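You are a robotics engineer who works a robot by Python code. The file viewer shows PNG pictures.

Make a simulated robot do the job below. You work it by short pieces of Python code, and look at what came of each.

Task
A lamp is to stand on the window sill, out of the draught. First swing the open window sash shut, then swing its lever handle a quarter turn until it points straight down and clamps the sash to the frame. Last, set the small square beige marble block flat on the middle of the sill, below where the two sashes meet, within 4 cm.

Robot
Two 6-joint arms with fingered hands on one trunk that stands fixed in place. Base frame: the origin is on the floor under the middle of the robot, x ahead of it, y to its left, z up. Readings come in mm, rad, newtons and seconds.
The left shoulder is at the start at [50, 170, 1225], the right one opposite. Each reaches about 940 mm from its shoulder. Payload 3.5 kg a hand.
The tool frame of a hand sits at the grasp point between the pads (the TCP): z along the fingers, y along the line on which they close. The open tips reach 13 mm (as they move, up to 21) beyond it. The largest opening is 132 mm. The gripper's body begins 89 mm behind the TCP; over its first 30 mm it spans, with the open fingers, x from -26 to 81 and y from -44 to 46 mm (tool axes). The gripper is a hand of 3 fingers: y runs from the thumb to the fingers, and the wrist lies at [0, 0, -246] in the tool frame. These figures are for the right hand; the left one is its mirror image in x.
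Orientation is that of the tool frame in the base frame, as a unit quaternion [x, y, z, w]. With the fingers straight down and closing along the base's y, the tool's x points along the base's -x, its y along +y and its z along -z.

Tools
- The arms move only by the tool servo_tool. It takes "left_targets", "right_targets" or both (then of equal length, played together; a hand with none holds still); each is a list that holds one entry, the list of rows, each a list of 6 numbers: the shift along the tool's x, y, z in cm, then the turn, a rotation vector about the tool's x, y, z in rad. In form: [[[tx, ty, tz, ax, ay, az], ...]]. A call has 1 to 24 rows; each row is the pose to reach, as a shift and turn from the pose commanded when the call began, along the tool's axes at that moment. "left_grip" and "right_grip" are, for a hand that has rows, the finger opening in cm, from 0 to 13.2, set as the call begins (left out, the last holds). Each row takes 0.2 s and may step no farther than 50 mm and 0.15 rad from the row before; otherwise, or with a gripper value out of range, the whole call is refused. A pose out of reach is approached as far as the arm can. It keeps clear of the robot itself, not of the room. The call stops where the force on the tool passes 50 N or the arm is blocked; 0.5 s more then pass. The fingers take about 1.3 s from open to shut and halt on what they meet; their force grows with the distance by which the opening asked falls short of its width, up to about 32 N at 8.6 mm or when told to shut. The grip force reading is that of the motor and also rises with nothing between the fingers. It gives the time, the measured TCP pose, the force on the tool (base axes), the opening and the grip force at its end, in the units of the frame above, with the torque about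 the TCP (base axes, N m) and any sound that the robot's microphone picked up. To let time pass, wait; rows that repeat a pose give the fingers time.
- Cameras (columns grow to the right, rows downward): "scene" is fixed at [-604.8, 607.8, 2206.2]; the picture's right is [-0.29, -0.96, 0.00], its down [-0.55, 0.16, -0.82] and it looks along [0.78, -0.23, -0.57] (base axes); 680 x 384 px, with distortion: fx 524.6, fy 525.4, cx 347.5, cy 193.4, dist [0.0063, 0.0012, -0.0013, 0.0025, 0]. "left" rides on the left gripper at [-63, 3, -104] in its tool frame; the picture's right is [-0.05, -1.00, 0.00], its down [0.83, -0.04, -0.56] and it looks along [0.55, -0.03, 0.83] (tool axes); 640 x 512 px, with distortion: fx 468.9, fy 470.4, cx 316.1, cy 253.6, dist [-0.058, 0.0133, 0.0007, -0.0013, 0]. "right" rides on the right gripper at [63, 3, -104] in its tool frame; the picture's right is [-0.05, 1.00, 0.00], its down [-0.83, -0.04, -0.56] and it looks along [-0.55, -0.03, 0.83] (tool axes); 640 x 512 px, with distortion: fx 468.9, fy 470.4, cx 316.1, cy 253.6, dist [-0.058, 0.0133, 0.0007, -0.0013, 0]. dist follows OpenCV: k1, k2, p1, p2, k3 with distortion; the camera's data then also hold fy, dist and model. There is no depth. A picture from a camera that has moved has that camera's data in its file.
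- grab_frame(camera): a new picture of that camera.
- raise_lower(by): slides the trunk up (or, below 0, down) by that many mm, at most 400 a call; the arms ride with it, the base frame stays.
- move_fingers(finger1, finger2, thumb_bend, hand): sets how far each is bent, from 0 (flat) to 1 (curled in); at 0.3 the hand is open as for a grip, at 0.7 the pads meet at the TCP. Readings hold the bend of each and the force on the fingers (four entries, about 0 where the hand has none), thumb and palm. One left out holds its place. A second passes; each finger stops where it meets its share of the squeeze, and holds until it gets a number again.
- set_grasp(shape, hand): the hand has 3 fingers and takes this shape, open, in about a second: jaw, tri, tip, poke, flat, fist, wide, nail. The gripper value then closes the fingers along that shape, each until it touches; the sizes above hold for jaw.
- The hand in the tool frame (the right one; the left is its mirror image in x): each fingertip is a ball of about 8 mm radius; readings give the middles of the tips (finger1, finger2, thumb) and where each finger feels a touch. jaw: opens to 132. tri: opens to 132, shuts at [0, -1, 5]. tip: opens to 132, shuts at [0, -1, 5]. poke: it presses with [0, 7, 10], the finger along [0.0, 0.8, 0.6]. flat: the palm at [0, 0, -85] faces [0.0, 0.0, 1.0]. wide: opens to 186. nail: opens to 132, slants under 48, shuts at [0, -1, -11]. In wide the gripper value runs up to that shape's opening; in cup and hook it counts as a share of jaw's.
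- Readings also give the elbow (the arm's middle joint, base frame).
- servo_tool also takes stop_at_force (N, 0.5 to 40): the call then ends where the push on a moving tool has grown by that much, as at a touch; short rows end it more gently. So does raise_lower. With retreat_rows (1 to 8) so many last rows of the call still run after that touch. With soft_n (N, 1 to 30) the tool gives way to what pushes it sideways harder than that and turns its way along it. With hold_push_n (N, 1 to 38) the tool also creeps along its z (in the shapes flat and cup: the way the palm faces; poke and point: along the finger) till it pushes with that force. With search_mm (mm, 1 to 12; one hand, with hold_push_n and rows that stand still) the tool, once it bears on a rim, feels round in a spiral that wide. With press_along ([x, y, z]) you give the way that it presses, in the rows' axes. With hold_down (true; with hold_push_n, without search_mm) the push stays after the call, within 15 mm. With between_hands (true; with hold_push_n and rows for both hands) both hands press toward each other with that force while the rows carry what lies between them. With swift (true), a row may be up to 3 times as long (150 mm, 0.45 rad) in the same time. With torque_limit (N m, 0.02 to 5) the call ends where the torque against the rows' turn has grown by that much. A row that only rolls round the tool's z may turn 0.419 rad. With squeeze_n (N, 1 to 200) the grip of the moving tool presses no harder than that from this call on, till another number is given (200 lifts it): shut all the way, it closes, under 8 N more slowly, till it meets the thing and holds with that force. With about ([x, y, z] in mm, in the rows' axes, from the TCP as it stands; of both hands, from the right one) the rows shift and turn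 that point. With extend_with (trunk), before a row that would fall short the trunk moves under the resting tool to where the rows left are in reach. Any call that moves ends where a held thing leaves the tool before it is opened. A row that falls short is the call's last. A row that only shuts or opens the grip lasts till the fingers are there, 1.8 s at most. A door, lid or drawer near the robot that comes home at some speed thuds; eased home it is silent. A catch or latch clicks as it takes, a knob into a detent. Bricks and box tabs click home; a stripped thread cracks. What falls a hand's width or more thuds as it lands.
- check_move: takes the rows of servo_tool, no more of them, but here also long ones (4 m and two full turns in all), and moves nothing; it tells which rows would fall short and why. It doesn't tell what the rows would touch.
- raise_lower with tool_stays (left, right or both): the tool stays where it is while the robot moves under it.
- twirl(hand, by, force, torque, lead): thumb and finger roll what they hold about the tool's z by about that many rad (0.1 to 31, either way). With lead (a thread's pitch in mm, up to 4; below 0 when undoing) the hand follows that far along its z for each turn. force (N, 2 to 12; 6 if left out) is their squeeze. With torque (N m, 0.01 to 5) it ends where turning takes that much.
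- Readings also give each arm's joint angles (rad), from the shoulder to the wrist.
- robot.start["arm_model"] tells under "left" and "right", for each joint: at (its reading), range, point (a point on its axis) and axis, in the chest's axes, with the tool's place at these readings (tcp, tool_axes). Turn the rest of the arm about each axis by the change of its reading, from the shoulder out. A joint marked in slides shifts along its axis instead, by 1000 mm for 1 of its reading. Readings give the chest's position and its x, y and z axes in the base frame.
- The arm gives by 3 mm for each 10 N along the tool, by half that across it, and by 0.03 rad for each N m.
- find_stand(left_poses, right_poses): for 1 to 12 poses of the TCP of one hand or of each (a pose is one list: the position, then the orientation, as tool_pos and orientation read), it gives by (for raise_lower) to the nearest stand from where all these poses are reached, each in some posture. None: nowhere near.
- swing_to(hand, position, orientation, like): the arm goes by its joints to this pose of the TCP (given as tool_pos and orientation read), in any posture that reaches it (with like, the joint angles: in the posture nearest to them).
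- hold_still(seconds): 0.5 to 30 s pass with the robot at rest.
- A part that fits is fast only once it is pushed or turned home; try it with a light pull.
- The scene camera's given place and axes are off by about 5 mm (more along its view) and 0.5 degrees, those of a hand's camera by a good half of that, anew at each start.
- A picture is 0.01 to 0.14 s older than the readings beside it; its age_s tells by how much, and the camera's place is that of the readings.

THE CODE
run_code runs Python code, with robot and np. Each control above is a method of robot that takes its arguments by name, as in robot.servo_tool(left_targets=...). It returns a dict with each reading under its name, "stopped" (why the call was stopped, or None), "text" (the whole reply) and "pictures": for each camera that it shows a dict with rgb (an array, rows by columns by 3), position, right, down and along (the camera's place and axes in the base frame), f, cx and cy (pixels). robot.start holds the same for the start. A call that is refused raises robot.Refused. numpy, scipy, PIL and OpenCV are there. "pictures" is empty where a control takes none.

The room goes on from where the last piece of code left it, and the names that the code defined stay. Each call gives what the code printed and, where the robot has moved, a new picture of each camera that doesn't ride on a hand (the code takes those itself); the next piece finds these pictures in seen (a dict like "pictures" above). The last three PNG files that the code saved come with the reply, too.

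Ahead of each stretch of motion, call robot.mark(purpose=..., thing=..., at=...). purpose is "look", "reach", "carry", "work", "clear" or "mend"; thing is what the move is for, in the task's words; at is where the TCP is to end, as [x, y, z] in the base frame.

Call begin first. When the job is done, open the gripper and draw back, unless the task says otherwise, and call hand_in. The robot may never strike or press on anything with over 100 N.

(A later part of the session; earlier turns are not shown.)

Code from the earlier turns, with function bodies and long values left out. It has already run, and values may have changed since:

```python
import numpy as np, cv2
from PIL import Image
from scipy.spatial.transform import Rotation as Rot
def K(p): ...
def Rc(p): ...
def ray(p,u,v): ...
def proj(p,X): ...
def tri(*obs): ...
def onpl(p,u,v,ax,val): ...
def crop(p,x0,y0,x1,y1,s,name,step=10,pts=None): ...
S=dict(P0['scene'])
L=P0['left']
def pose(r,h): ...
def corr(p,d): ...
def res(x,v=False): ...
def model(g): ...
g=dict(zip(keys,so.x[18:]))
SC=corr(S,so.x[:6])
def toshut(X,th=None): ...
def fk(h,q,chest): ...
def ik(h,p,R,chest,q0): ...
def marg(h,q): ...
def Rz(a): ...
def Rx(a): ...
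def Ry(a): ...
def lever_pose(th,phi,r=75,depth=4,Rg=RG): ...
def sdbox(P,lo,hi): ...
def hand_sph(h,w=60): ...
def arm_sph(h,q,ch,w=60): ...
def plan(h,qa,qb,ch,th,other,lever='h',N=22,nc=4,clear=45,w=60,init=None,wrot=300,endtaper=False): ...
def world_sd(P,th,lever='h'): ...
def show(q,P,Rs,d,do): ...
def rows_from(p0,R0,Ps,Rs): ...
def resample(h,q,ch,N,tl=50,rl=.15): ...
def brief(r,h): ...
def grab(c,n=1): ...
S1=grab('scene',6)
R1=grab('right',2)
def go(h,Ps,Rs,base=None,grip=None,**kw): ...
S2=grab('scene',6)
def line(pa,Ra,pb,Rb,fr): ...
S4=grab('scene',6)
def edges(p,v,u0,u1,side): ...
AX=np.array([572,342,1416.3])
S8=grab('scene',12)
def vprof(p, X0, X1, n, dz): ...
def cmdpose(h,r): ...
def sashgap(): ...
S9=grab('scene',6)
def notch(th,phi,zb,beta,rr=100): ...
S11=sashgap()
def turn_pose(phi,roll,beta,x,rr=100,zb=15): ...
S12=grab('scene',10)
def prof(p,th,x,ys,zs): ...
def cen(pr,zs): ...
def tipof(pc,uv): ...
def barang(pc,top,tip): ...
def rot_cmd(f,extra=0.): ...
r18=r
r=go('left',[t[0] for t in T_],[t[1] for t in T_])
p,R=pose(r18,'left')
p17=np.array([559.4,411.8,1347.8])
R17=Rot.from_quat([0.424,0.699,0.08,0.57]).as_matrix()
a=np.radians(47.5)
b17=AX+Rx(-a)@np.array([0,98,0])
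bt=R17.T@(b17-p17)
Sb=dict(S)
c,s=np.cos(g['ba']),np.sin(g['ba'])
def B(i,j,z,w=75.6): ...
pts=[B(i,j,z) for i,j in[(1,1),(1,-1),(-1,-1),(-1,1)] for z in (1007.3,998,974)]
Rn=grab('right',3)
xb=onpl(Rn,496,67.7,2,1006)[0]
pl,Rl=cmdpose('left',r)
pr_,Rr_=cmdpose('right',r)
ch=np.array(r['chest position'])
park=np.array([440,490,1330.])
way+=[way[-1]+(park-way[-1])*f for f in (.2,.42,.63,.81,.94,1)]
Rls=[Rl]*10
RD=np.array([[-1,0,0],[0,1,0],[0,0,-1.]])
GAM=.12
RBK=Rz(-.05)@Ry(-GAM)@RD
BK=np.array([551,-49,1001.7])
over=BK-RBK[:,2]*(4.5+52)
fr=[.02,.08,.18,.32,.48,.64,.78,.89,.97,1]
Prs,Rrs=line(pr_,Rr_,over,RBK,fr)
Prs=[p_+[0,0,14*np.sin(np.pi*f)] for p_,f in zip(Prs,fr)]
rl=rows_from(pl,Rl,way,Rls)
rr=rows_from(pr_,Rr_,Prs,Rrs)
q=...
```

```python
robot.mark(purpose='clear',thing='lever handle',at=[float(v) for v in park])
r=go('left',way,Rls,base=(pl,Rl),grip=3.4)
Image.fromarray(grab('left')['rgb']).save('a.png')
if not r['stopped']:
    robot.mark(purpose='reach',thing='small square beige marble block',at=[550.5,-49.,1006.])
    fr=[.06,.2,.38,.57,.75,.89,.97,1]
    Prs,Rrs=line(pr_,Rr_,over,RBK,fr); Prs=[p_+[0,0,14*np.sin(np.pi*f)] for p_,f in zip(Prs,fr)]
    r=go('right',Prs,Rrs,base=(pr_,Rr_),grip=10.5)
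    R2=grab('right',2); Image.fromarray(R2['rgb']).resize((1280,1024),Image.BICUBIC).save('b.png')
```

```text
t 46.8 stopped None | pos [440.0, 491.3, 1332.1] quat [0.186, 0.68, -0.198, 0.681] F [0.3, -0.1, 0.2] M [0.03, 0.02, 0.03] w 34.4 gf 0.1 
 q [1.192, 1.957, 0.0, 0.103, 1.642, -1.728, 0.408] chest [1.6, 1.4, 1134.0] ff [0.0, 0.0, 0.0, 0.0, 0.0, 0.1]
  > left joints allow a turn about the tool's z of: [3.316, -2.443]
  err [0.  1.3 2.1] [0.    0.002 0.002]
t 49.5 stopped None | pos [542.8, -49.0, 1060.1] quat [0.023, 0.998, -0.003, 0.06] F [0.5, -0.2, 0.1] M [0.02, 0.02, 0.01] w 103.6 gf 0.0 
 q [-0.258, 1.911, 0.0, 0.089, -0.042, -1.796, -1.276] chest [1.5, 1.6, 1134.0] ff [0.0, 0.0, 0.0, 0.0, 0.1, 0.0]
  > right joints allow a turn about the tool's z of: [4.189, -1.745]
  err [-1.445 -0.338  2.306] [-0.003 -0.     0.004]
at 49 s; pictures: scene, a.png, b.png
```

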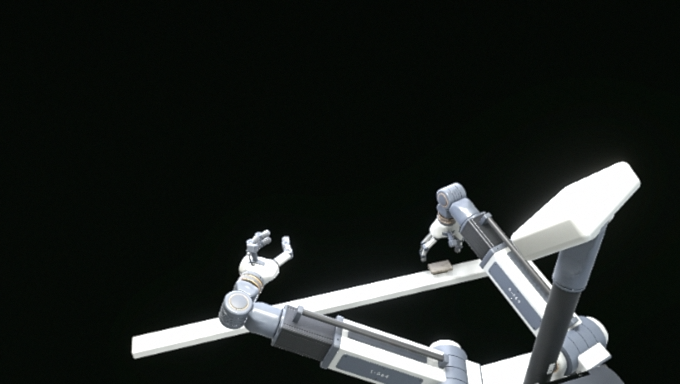

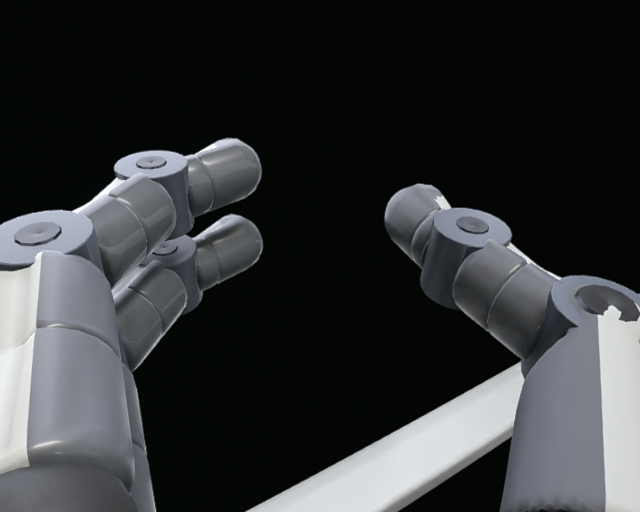

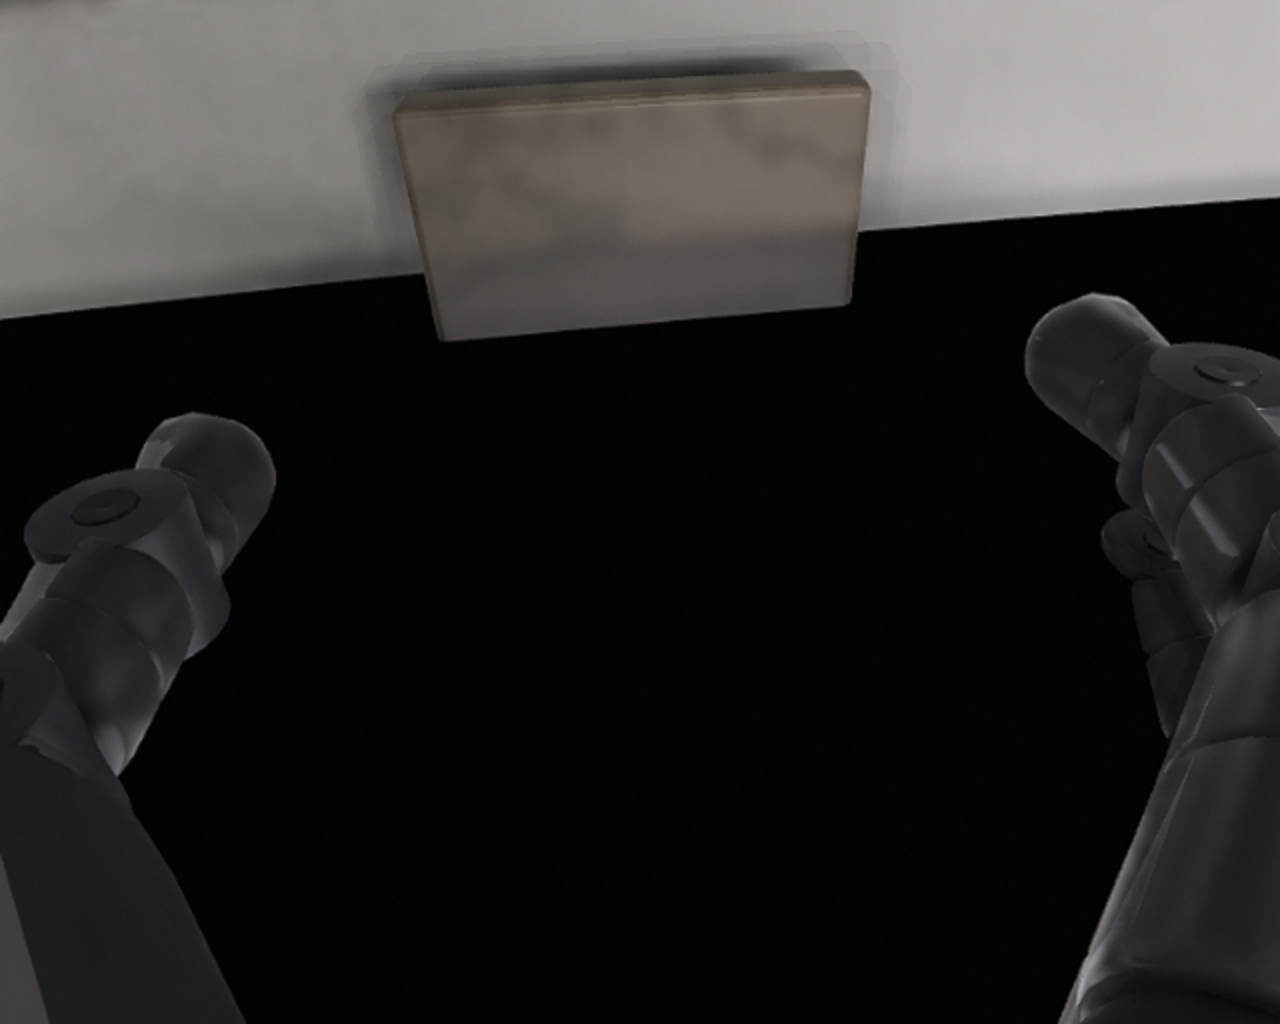

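```python
print('near left',tri((L,566,149),(R2,435.3,46.5)))
for z in (1003,1006,1009):
    P4=[onpl(R2,*uv,2,z) for uv in [(197.5,57.5),(435.3,46.5),(220,170.5),(426,151.7)]]
    print(z,[k.round(1) for k in P4],np.linalg.norm(P4[0]-P4[1]).round(1),'Rn plane',onpl(Rn,496,67.7,2,z).round(1))
print('slab bottom',onpl(R2,428,35,0,514),'sill at plane',onpl(R2,500,110,0,552.3),onpl(R2,100,148.5,0,552.3))
print(r['right_fingertips'])
```

```text
near left (array([ 515.085,  -10.768, 1007.623]), [0.3845733173529953, 0.38457331735292194])
1003 [array([ 512.9,  -84.1, 1003. ]), array([ 516.9,  -10. , 1003. ]), array([ 553.6,  -86.3, 1003. ]), array([ 553.3,  -11.2, 1003. ])] 74.2 Rn plane [ 553.   -84.2 1003. ]
1006 [array([ 512. ,  -83.3, 1006. ]), array([ 515.9,  -10.7, 1006. ]), array([ 551.9,  -85.4, 1006. ]), array([ 551.7,  -11.9, 1006. ])] 72.8 Rn plane [ 552.3  -85.3 1006. ]
1009 [array([ 511.2,  -82.5, 1009. ]), array([ 515. ,  -11.3, 1009. ]), array([ 550.2,  -84.6, 1009. ]), array([ 550. ,  -12.5, 1009. ])] 71.3 Rn plane [ 551.7  -86.4 1009. ]
slab bottom [ 514.     -11.891 1000.38 ] sill at plane [552.3    23.127 976.354] [ 552.3   -141.591  977.323]
[[12.2, 60.2, 5.0], [-12.2, 60.0, 4.7], [-0.1, -60.6, 3.8]]
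at 49 s; pictures: none, as the robot has not moved
```

```python
pa,Ra=pose(r,'right')
pb=np.array([550.3,-48.2,1005.8])
r=go('right',*line(pa,Ra,pb,RBK,[.2,.5,.77,.93,1]),base=(pa,Ra),grip=9.4)
p,R=pose(r,'right'); print((p+np.array(r['right_fingertips'])@R.T).round(1))
R3=grab('right',2); Image.fromarray(R3['rgb']).resize((1280,1024),Image.BICUBIC).save('b.png')
```

```text
t 51.0 stopped None | pos [550.7, -50.3, 1004.1] quat [0.028, 0.998, -0.001, 0.059] F [-0.4, 0.0, -0.9] M [0.0, -0.01, 0.01] w 91.3 gf 0.0 
 q [-0.251, 1.803, 0.0, 0.079, -0.035, -1.686, -1.269] chest [1.6, 1.6, 1134.0] ff [0.0, 0.0, 0.0, 0.1, 0.0, 0.0]
  > right joints allow a turn about the tool's z of: [4.189, -1.745]
  err [ 0.4 -2.1 -1.7] [ 0.001  0.002 -0.006]
[[ 543.2    5.   997.6]
 [ 566.4    3.9 1000.4]
 [ 548.4 -106.9  999.8]]
at 51 s; pictures: scene, b.png
```

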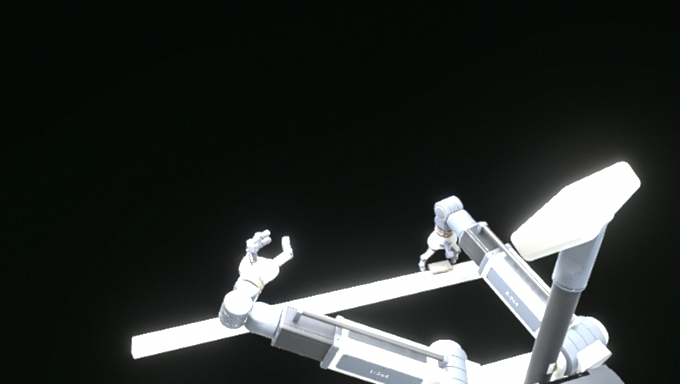

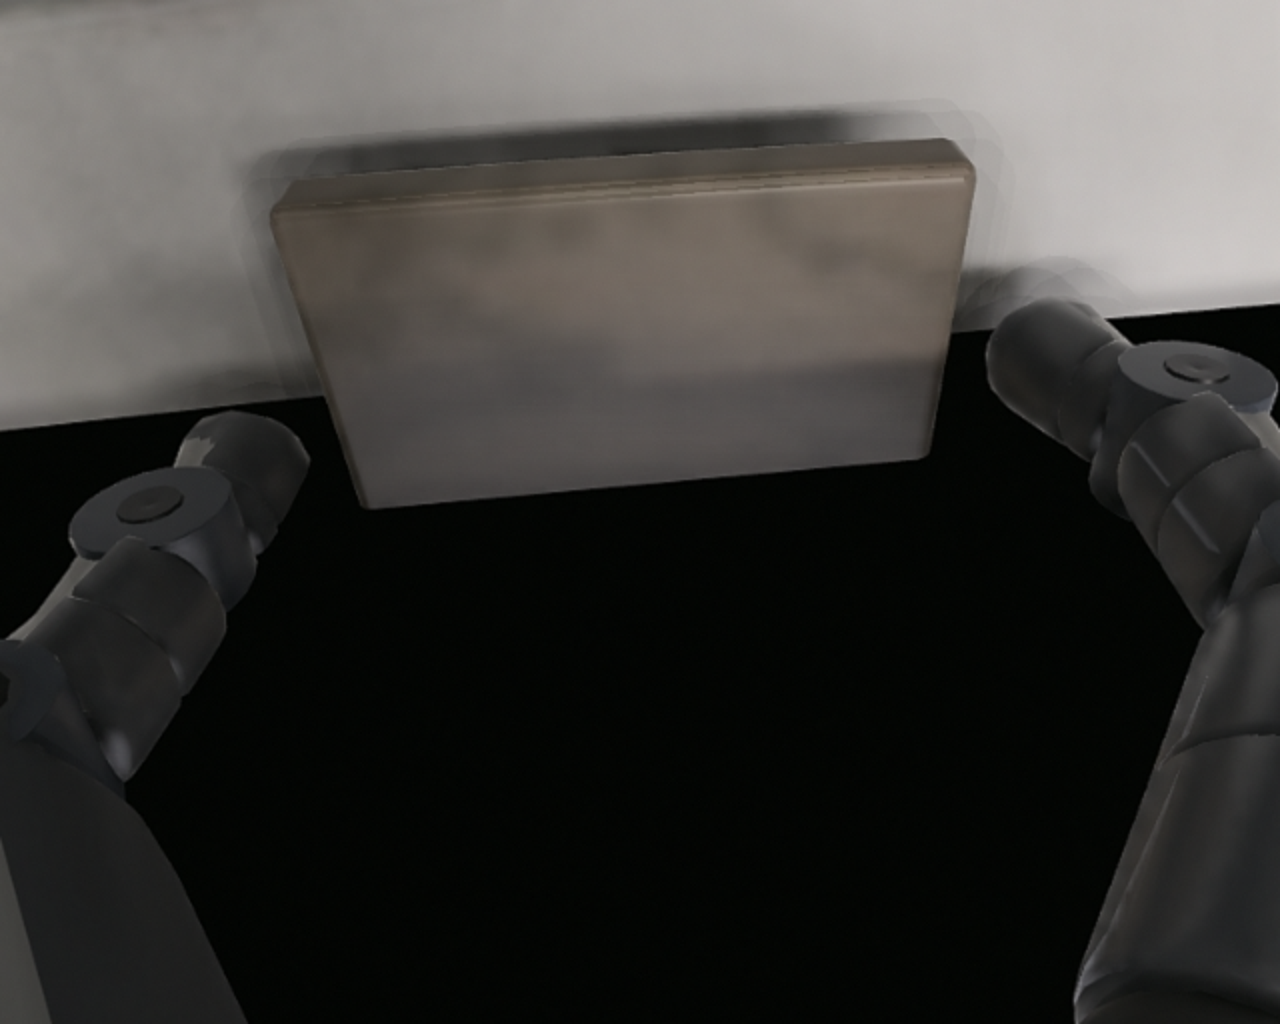

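```python
print(tri((R2,197.5,57.5),(R3,135.7,107)),tri((R2,435.3,46.5),(R3,487,88)),tri((R2,428,35),(R3,472,69)))
for z in (1004,1006,1008): print(z,[onpl(R3,*uv,2,z).round(1) for uv in [(135.7,107),(487,88),(183,254),(465,229)]])
print(onpl(R3,472,69,0,515.5),onpl(R3,146,90.5,0,512),onpl(R3,560,158,0,552.3),onpl(R3,50,210,0,552.3))
```

```text
(array([ 512.768,  -83.921, 1003.691]), [0.0628112046631423, 0.06281120466315686]) (array([ 515.087,  -11.126, 1008.394]), [0.07419374426343683, 0.07419374426340437]) (array([514.369, -11.665, 999.19 ]), [0.022412300958631184, 0.02241230095874524])
1004 [array([ 512.7,  -83.8, 1004. ]), array([ 516.9,   -9.6, 1004. ]), array([ 554. ,  -85.6, 1004. ]), array([ 554.2,  -10.8, 1004. ])]
1006 [array([ 511.9,  -82.9, 1006. ]), array([ 516. ,  -10.3, 1006. ]), array([ 552.4,  -84.7, 1006. ]), array([ 552.5,  -11.5, 1006. ])]
1008 [array([ 511.2,  -82. , 1008. ]), array([ 515.2,  -10.9, 1008. ]), array([ 550.7,  -83.8, 1008. ]), array([ 550.9,  -12.1, 1008. ])]
[515.5   -10.79  996.254] [512.    -83.261 996.807] [552.3    24.418 976.803] [ 552.3   -134.798  977.743]
at 51 s; pictures: none, as the robot has not moved
```

```python
pa,Ra=pose(r,'right')
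r=go('right',[pa+[0,2.3,2.4]],[Ra],base=(pa,Ra),grip=8.5)
p,R=pose(r,'right'); T=(p+np.array(r['right_fingertips'])@R.T); print(T.round(1))
if abs(T[:,2].mean()-1001.5)<1.6:
    r=robot.servo_tool(right_targets=[[[0,0,0,0,0,0]]],right_grip=0,squeeze_n=14); brief(r,'right')
    p,R=pose(r,'right'); print((p+np.array(r['right_fingertips'])@R.T).round(1),r.get('right_touch'))
R4=grab('right',2); Image.fromarray(R4['rgb']).resize((1280,1024),Image.BICUBIC).save('b.png')
```

```text
t 51.6 stopped None | pos [550.9, -47.1, 1006.3] quat [0.028, 0.998, -0.001, 0.059] F [-0.2, 0.8, 0.2] M [0.0, -0.01, 0.01] w 85.9 gf 0.0 
 q [-0.257, 1.808, 0.0, 0.08, -0.035, -1.691, -1.265] chest [1.5, 1.5, 1134.0] ff [0.0, 0.0, 0.0, 0.0, 0.1, 0.0]
  > right joints allow a turn about the tool's z of: [4.189, -1.745]
  err [ 0.2  0.9 -0.2] [0. 0. 0.]
[[ 542.6    2.6  999.1]
 [ 566.2    0.7 1001.9]
 [ 549.6  -95.3 1001.9]]
t 52.6 stopped None | pos [551.3, -46.6, 1006.1] quat [0.028, 0.998, -0.001, 0.059] F [-0.4, 0.8, -0.4] M [-0.01, 0.0, 0.01] w 69.8 gf 13.8 
 q [-0.257, 1.806, 0.0, 0.08, -0.035, -1.691, -1.265] chest [1.5, 1.7, 1134.0] ff [7.0, 7.3, 0.0, 0.0, 13.4, 0.0]
  > right joints allow a turn about the tool's z of: [4.189, -1.745]
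[[ 542.2   -4.5  999.9]
 [ 566.8   -5.  1002.3]
 [ 549.7  -91.4 1002.2]] [[11.2, 35.1, 5.6], [-13.0, 35.8, 4.5], [0.0, -39.6, 3.9]]
at 53 s; pictures: scene, b.png
```

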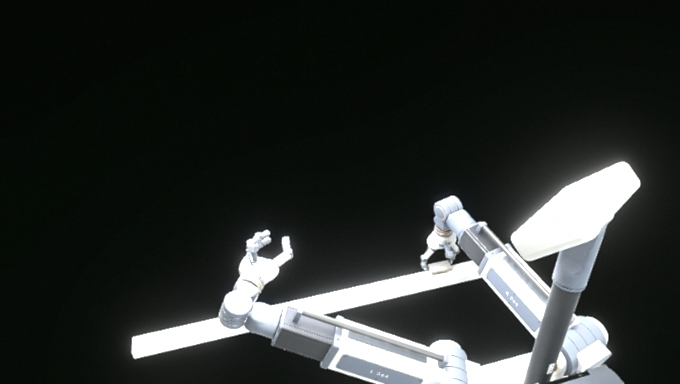

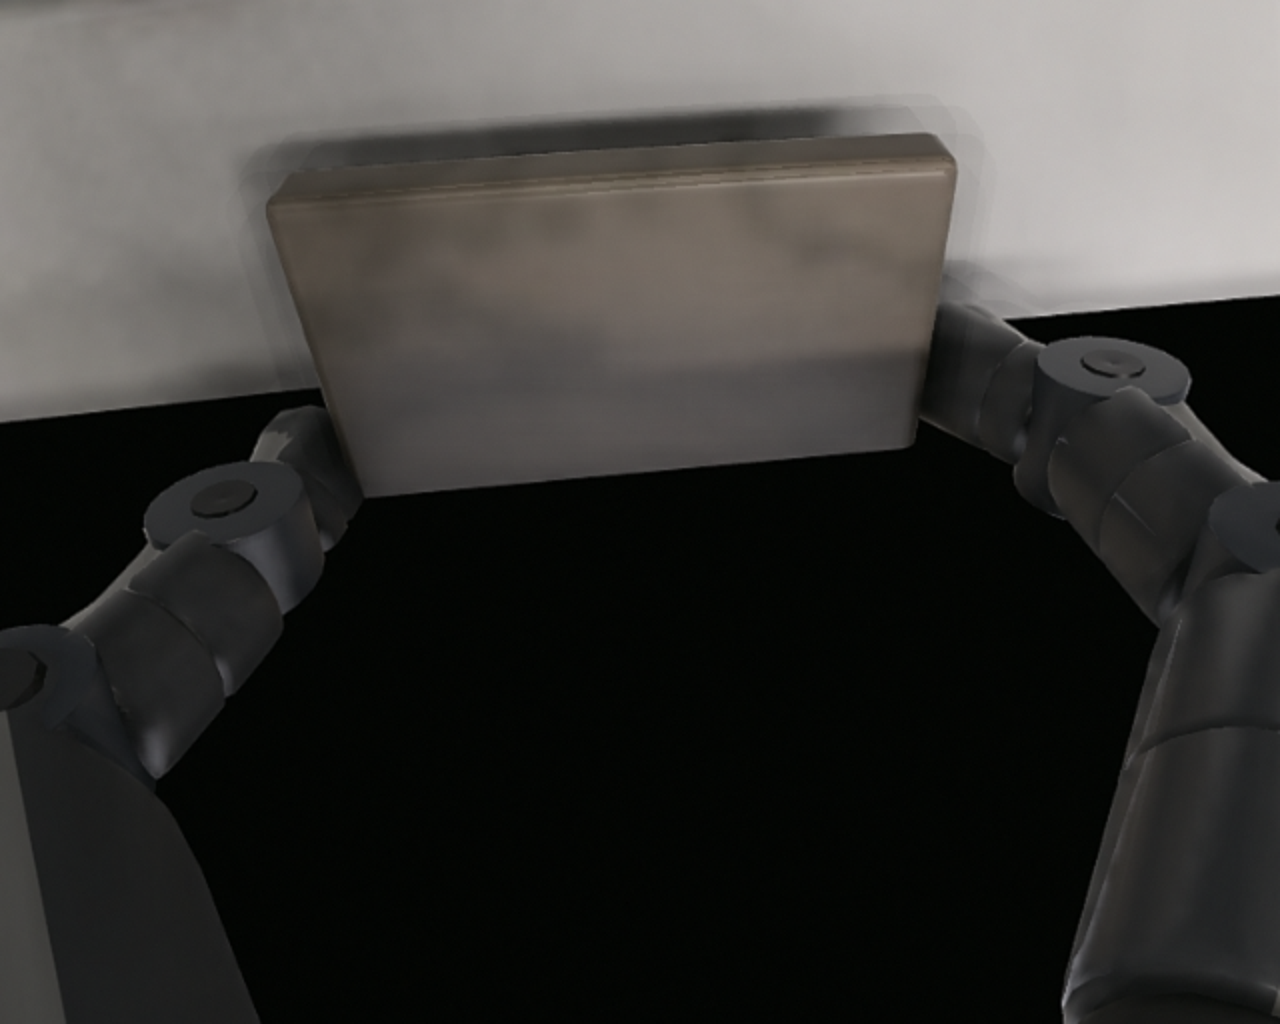

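```python
pa,Ra=pose(r,'right'); PG,RGr=pa.copy(),Ra.copy()
RPL=Rz(.05)@Ra
off=Rz(.05)@(pa-np.array([551,-48,pa[2]]))
PPL=np.array([557,298.5,pa[2]])+off
ys=[0,.0,.02,.07,.15,.25,.36,.47,.58,.69,.79,.875,.94,.98,1]
zs_=[4,14,22,26,27,27,27,27,26,25,23,20,17,13,11]
xs_=[0,0,-1,-3,-6,-9,-11,-12,-12,-12,-11,-9,-6,-2,0]
tl=[0,0,0,0,.01,.03,.05,.06,.06,.06,.06,.05,.03,.01,0]
Ps=[pa+(PPL-pa)*f+[dx,0,dz] for f,dz,dx in zip(ys,zs_,xs_)]
Rs=[Ry(-t)@Rz(.05*f)@Ra for f,t in zip(ys,tl)]
ch=np.array(r['chest position']); q=np.array(r['right_joint angles'])
lo=arm_sph('left',np.array(r['left_joint angles']),ch,34)
for p_,R_ in zip(Ps,Rs):
    q=ik('right',p_,R_,ch,q); Cc,rad,_,_=arm_sph('right',q,ch,75)
    print(p_.round(),marg('right',q).min().round(3),'wrist',Cc[12].round(),'clr',(world_sd(Cc,0,'v')-rad)[6:].min().round(),(np.linalg.norm(Cc[:,None]-lo[0][None],axis=-1)-lo[1]-rad[:,None]).min().round())
print(robot.check_move(right_targets=[rows_from(pa,Ra,Ps,Rs)])['text'])
```

```text
[ 551.  -47. 1010.] 0.082 wrist [ 522.  -45. 1254.] clr 35.0 297.0
[ 551.  -47. 1020.] 0.085 wrist [ 522.  -45. 1264.] clr 38.0 297.0
[ 550.  -40. 1028.] 0.088 wrist [ 521.  -38. 1272.] clr 43.0 294.0
[ 549.  -22. 1032.] 0.092 wrist [ 520.  -21. 1276.] clr 46.0 289.0
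[ 546.    5. 1033.] 0.096 wrist [ 515.    6. 1277.] clr 50.0 280.0
[ 544.   40. 1033.] 0.102 wrist [ 508.   41. 1276.] clr 54.0 264.0
[ 542.   78. 1033.] 0.113 wrist [ 501.   79. 1276.] clr 57.0 248.0
[ 542.  116. 1033.] 0.129 wrist [ 499.  117. 1275.] clr 58.0 231.0
[ 543.  154. 1032.] 0.129 wrist [ 499.  155. 1274.] clr 53.0 215.0
[ 543.  192. 1031.] 0.106 wrist [ 500.  193. 1273.] clr 26.0 197.0
[ 545.  227. 1029.] 0.084 wrist [ 501.  227. 1271.] clr 10.0 182.0
[ 547.  257. 1026.] 0.062 wrist [ 506.  257. 1269.] clr 4.0 168.0
[ 551.  279. 1023.] 0.041 wrist [ 515.  279. 1266.] clr -2.0 152.0
[ 555.  293. 1019.] 0.026 wrist [ 524.  293. 1263.] clr -3.0 145.0
[ 557.  300. 1017.] 0.018 wrist [ 528.  300. 1261.] clr -5.0 142.0
every row is in reach
right fingertips at the last pose, as now bent (base frame): [[545.0, 342.0, 1011.0], [569.0, 342.0, 1014.0], [557.0, 255.0, 1014.0]]
at 53 s; pictures: scene
```

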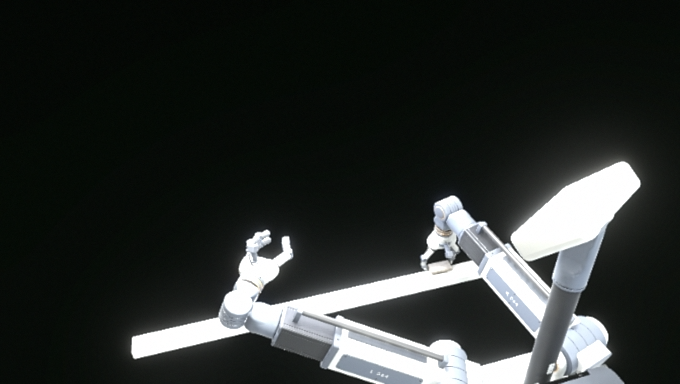

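```python
PPL=np.array([551,298.5,pa[2]])+off
tl=[0,0,0,0,.01,.03,.05,.07,.08,.08,.08,.07,.05,.02,0]
xs_=[0,0,-1,-2,-4,-6,-8,-9,-9,-9,-8,-7,-5,-2,0]
zs_=[4,14,22,26,27,27,27,26,25,23,21,18,15,12,10]
Ps=[pa+(PPL-pa)*f+[dx,0,dz] for f,dz,dx in zip(ys,zs_,xs_)]
Rs=[Ry(-t)@Rz(.05*f)@Ra for f,t in zip(ys,tl)]
robot.mark(purpose='carry',thing='small square beige marble block',at=[float(v) for v in PPL])
r=go('right',Ps,Rs,base=(pa,Ra))
print(r['right_fingertips'],r.get('right_touch'))
R5=grab('right',2); Image.fromarray(R5['rgb']).resize((1280,1024),Image.BICUBIC).save('b.png')
S20=grab('scene',3); crop(S20,290,190,480,320,6,'a.png',10)
```

```text
t 56.1 stopped None | pos [549.8, 299.2, 1014.9] quat [0.002, 0.998, 0.001, 0.056] F [-0.1, -0.4, -2.3] M [0.01, 0.02, 0.0] w 69.7 gf 14.3 
 q [-0.782, 1.761, 0.0, 0.255, -0.079, -1.677, -0.798] chest [2.0, 0.7, 1134.2] ff [6.9, 7.3, 0.0, 0.1, 13.9, 0.1]
  > right joints allow a turn about the tool's z of: [3.665, -2.094]
  err [-1.43  -0.713 -1.2  ] [0.001 0.006 0.002]
[[12.1, 41.5, 4.9], [-12.2, 41.7, 6.0], [-0.5, -44.8, 3.9]] [[10.5, 35.2, 5.1], [-11.4, 35.6, 5.3], [-0.1, -39.1, 3.7]]
at 56 s; pictures: scene, b.png, a.png
```

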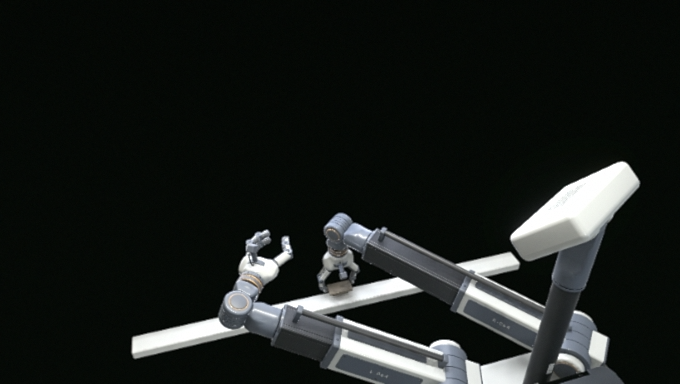

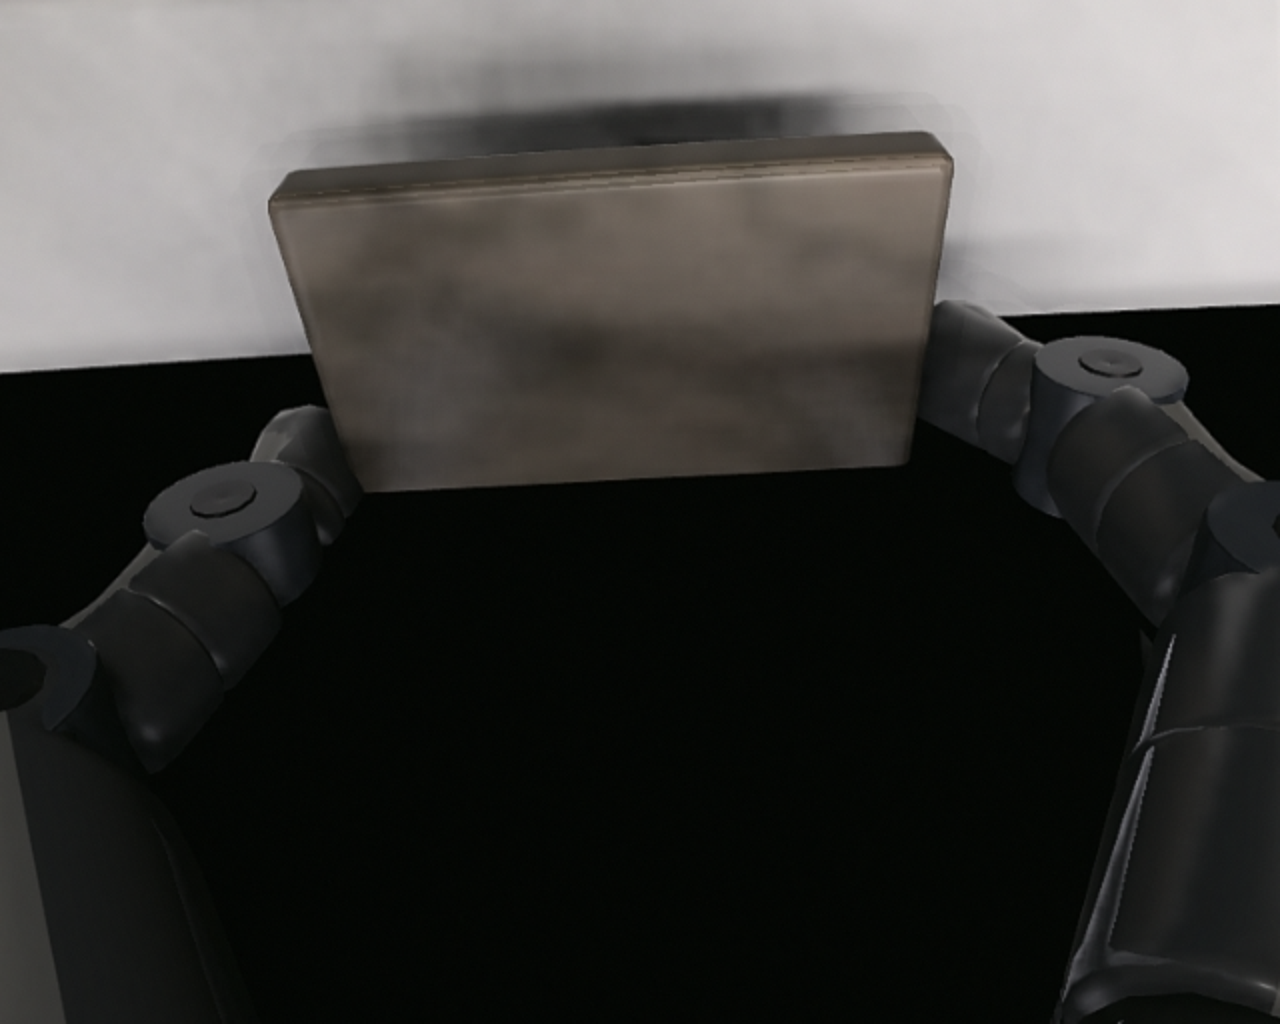

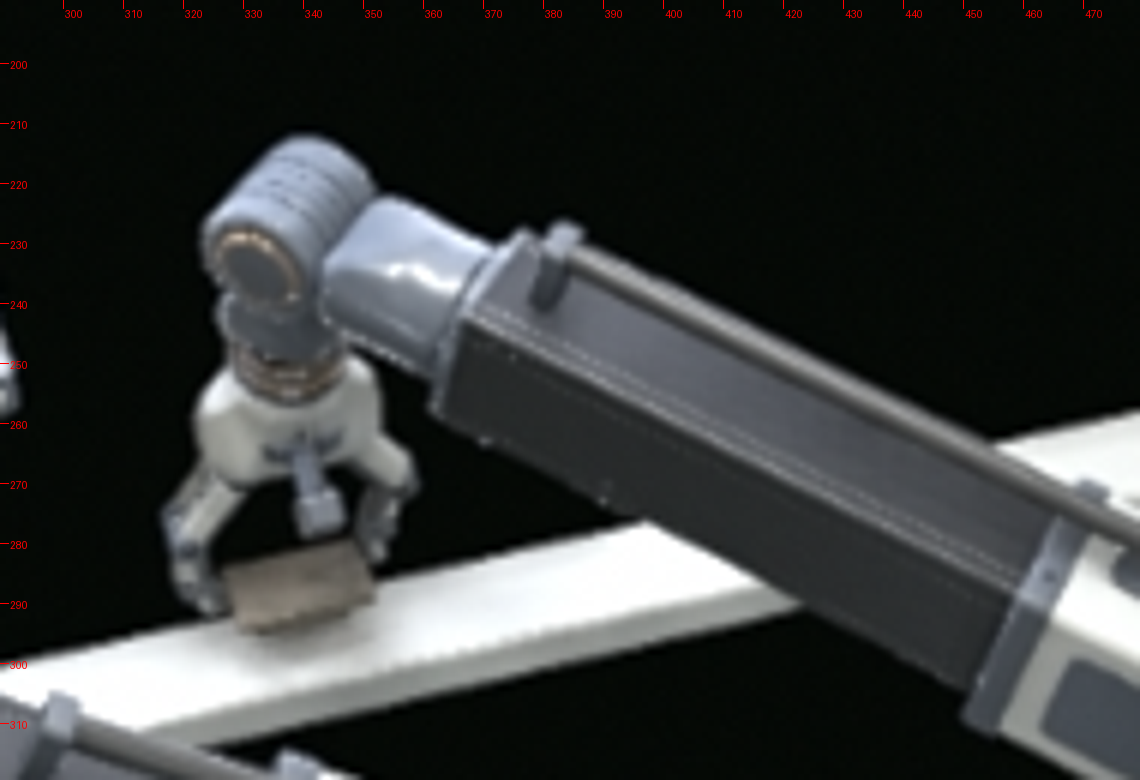

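```python
pa,Ra=pose(r,'right')
Ps=[pa+np.array(v) for v in [(1.5,0,-3),(3,0,-6),(3.5,0,-8),(3.5,0,-10),(3.5,0,-11.5),(3.5,0,-13)]]
r=go('right',Ps,[RPL]*6,base=(pa,Ra),stop_at_force=3.5)
R6=grab('right',2); Image.fromarray(R6['rgb']).resize((1280,1024),Image.BICUBIC).save('b.png')
```

```text
t 57.9 stopped stopped in row 6 (right hand): the force on the tool changed by as much as was asked; the commanded pose now lies on the row's line, as far along as the tool got | pos [553.9, 300.6, 1007.0] quat [0.0, 0.998, 0.0, 0.062] F [-1.2, -0.7, -0.7] M [0.05, -0.01, 0.0] w 69.7 gf 14.1 
 q [-0.782, 1.745, 0.0, 0.257, -0.086, -1.658, -0.798] chest [1.8, 0.6, 1134.2] ff [6.9, 7.2, 0.0, 0.0, 14.1, 0.0]
  > right joints allow a turn about the tool's z of: [3.665, -2.094]
  > stopped in row 6 (right hand): the force on the tool changed by as much as was asked; the commanded pose now lies on the row's line, as far along as the tool got
  err [0.6 1.4 5.1] [-0.001 -0.006  0.006]
at 58 s; pictures: scene, b.png
```

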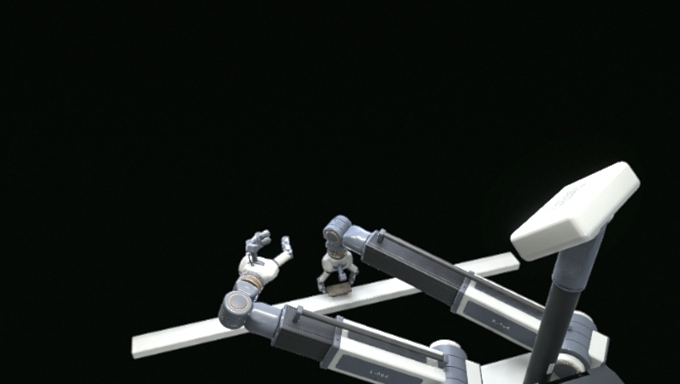

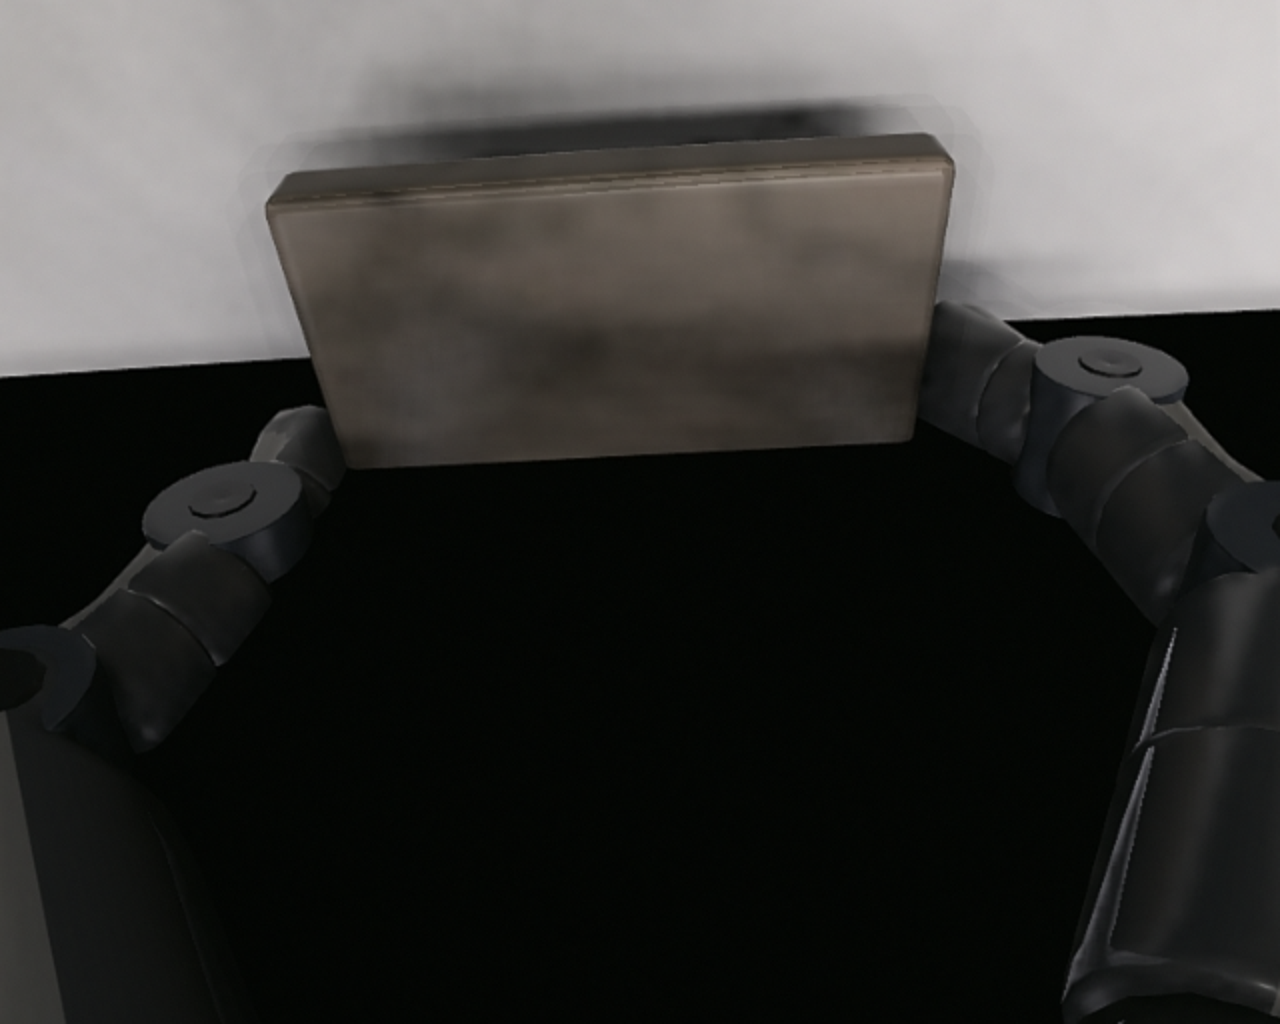

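```python
pa,Ra=pose(r,'right')
Ps=[pa+np.array(v) for v in [(0,0,0),(0,0,0),(-4,0,4),(-17,0,15),(-39,-2,32),(-65,-10,53),(-89,-26,73),(-107,-44,88),(-117,-56,97),(-120,-60,100)]]
print(robot.check_move(right_targets=[rows_from(pa,Ra,Ps,[Ra]*10)])['text'])
robot.mark(purpose='clear',thing='small square beige marble block',at=[float(v) for v in Ps[-1]])
r=go('right',Ps,[Ra]*10,base=(pa,Ra),grip=10.5)
R7=grab('right',2); Image.fromarray(R7['rgb']).resize((1280,1024),Image.BICUBIC).save('b.png')
S21=grab('scene',3); crop(S21,270,140,420,320,6,'a.png',10)
```

```text
every row is in reach
right fingertips at the last pose, as now bent (base frame): [[423.0, 283.0, 1100.0], [447.0, 283.0, 1102.0], [434.0, 196.0, 1102.0]]
t 61.6 stopped None | pos [434.0, 241.9, 1107.9] quat [0.001, 0.998, -0.001, 0.062] F [-0.4, 0.0, 0.2] M [0.01, 0.01, -0.01] w 103.6 gf 0.1 
 q [-0.86, 1.955, 0.0, 0.164, -0.098, -1.873, -0.74] chest [1.6, 0.5, 1134.3] ff [0.0, 0.0, 0.0, 0.0, 0.0, 0.0]
  > right joints allow a turn about the tool's z of: [3.665, -2.269]
  err [0.1 1.3 0.9] [-0.002  0.    -0.002]
at 62 s; pictures: scene, b.png, a.png
```

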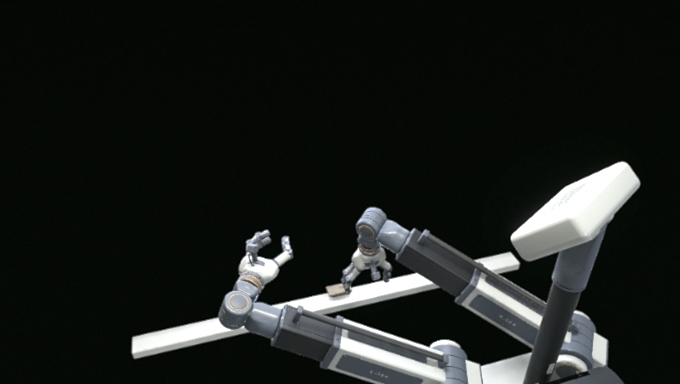

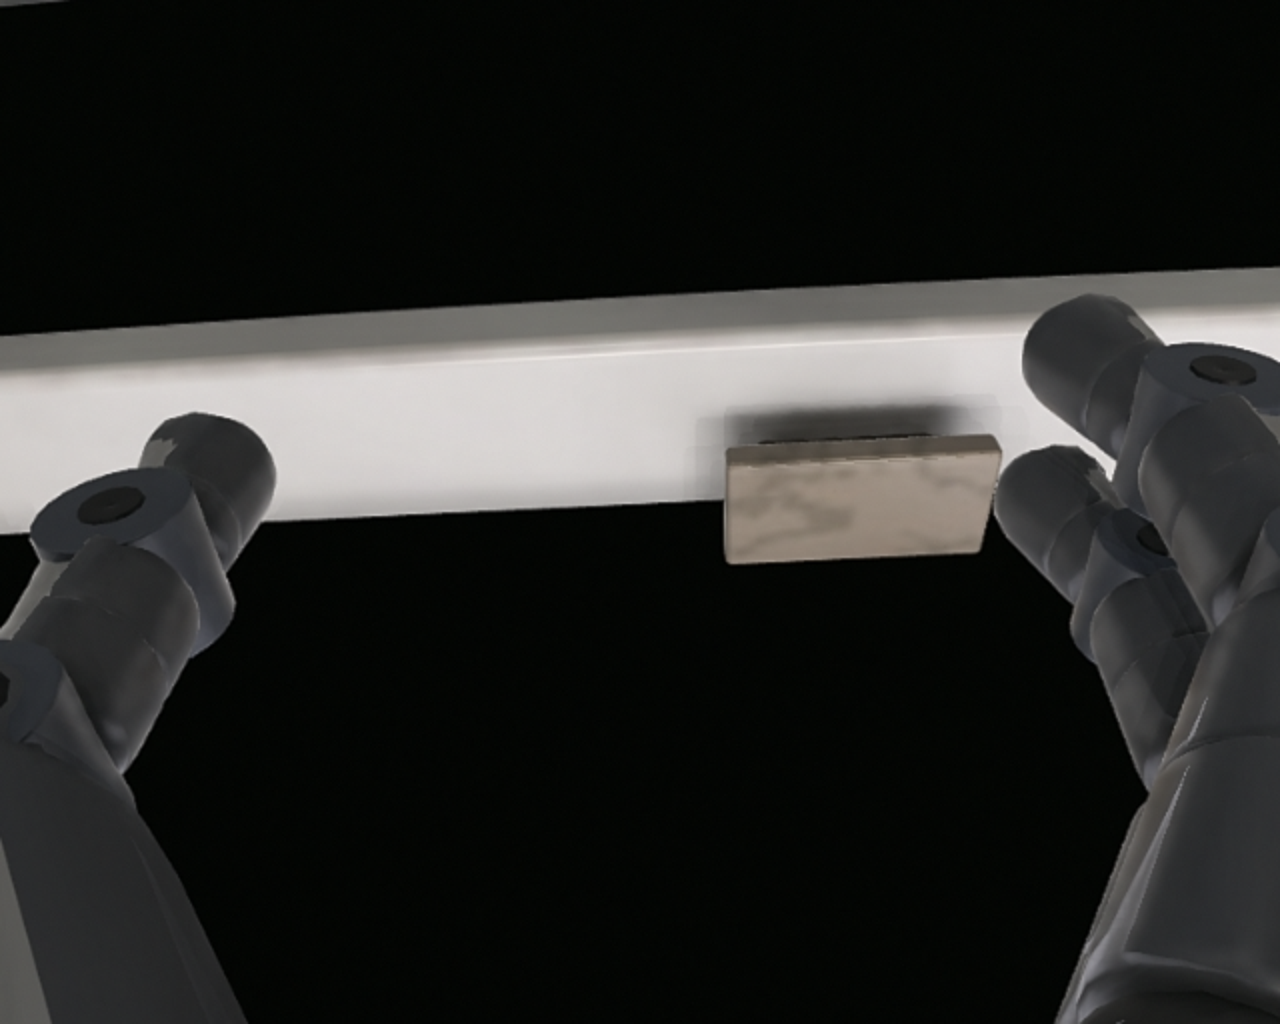

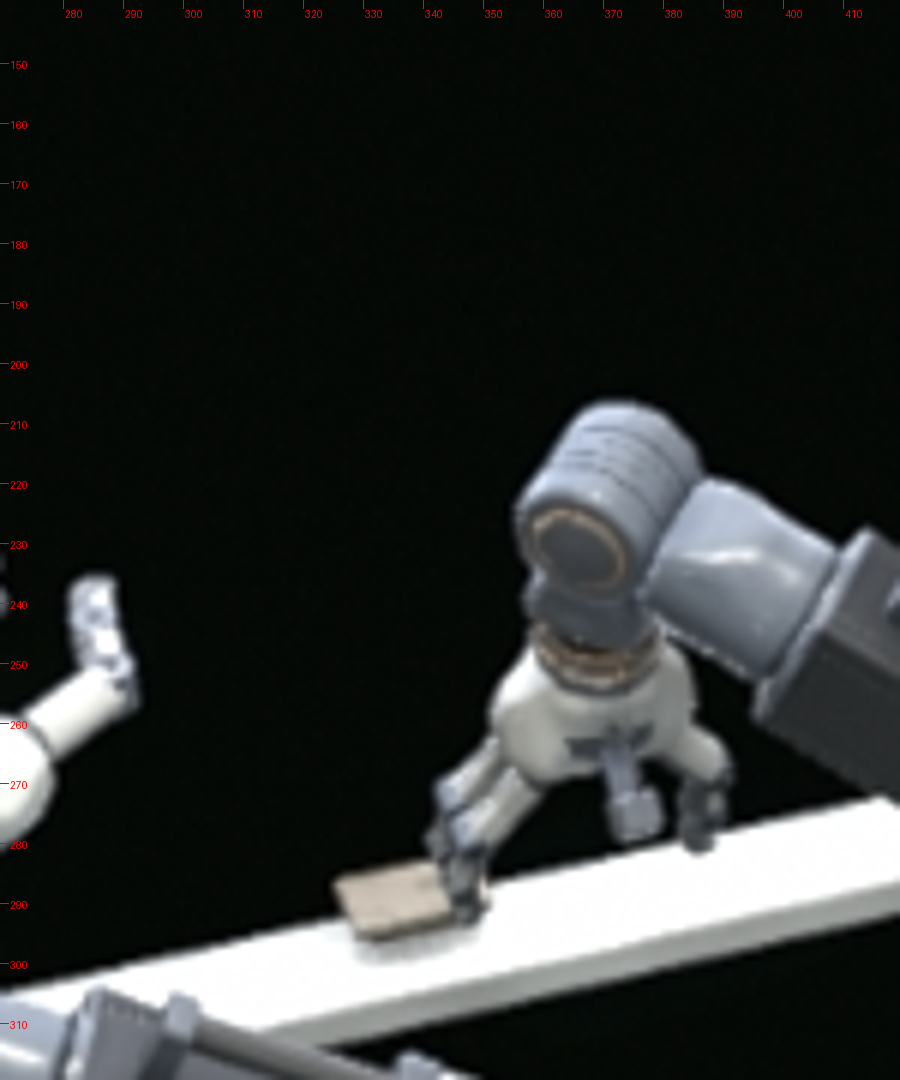

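```python
a=onpl(R7,363,232.5,2,1006); b=onpl(R7,500.5,226,2,1006); print(a,b,np.linalg.norm(a-b),'centre',(a+b)/2+[37.5,0,0])
print('cut',onpl(R7,364,281.5,2,1006),onpl(R7,490,276,2,1006),'scene',onpl(SC,330.5,294,2,1006))
print('target y',g['yc'],'sill x',g['xs'],g['xf'])
rr_=robot.grab_frame(camera='left'); print({k:rr_.get(k) for k in('left_width','right_width','left_tool_pos','right_tool_pos')})
```

```text
[ 513.987  262.465 1006.   ] [ 513.797  336.015 1006.   ] 73.55069691166707 centre [ 551.392  299.24  1006.   ]
cut [ 550.397  263.446 1006.   ] [ 550.556  337.253 1006.   ] scene [ 514.83   328.838 1006.   ]
target y 297.9856394312766 sill x 493.2229601688601 638.5967897226184
{'left_width': None, 'right_width': None, 'left_tool_pos': None, 'right_tool_pos': None}
at 62 s; pictures: none, as the robot has not moved
```

Request:
hand_in()

```text
Handed in.
```

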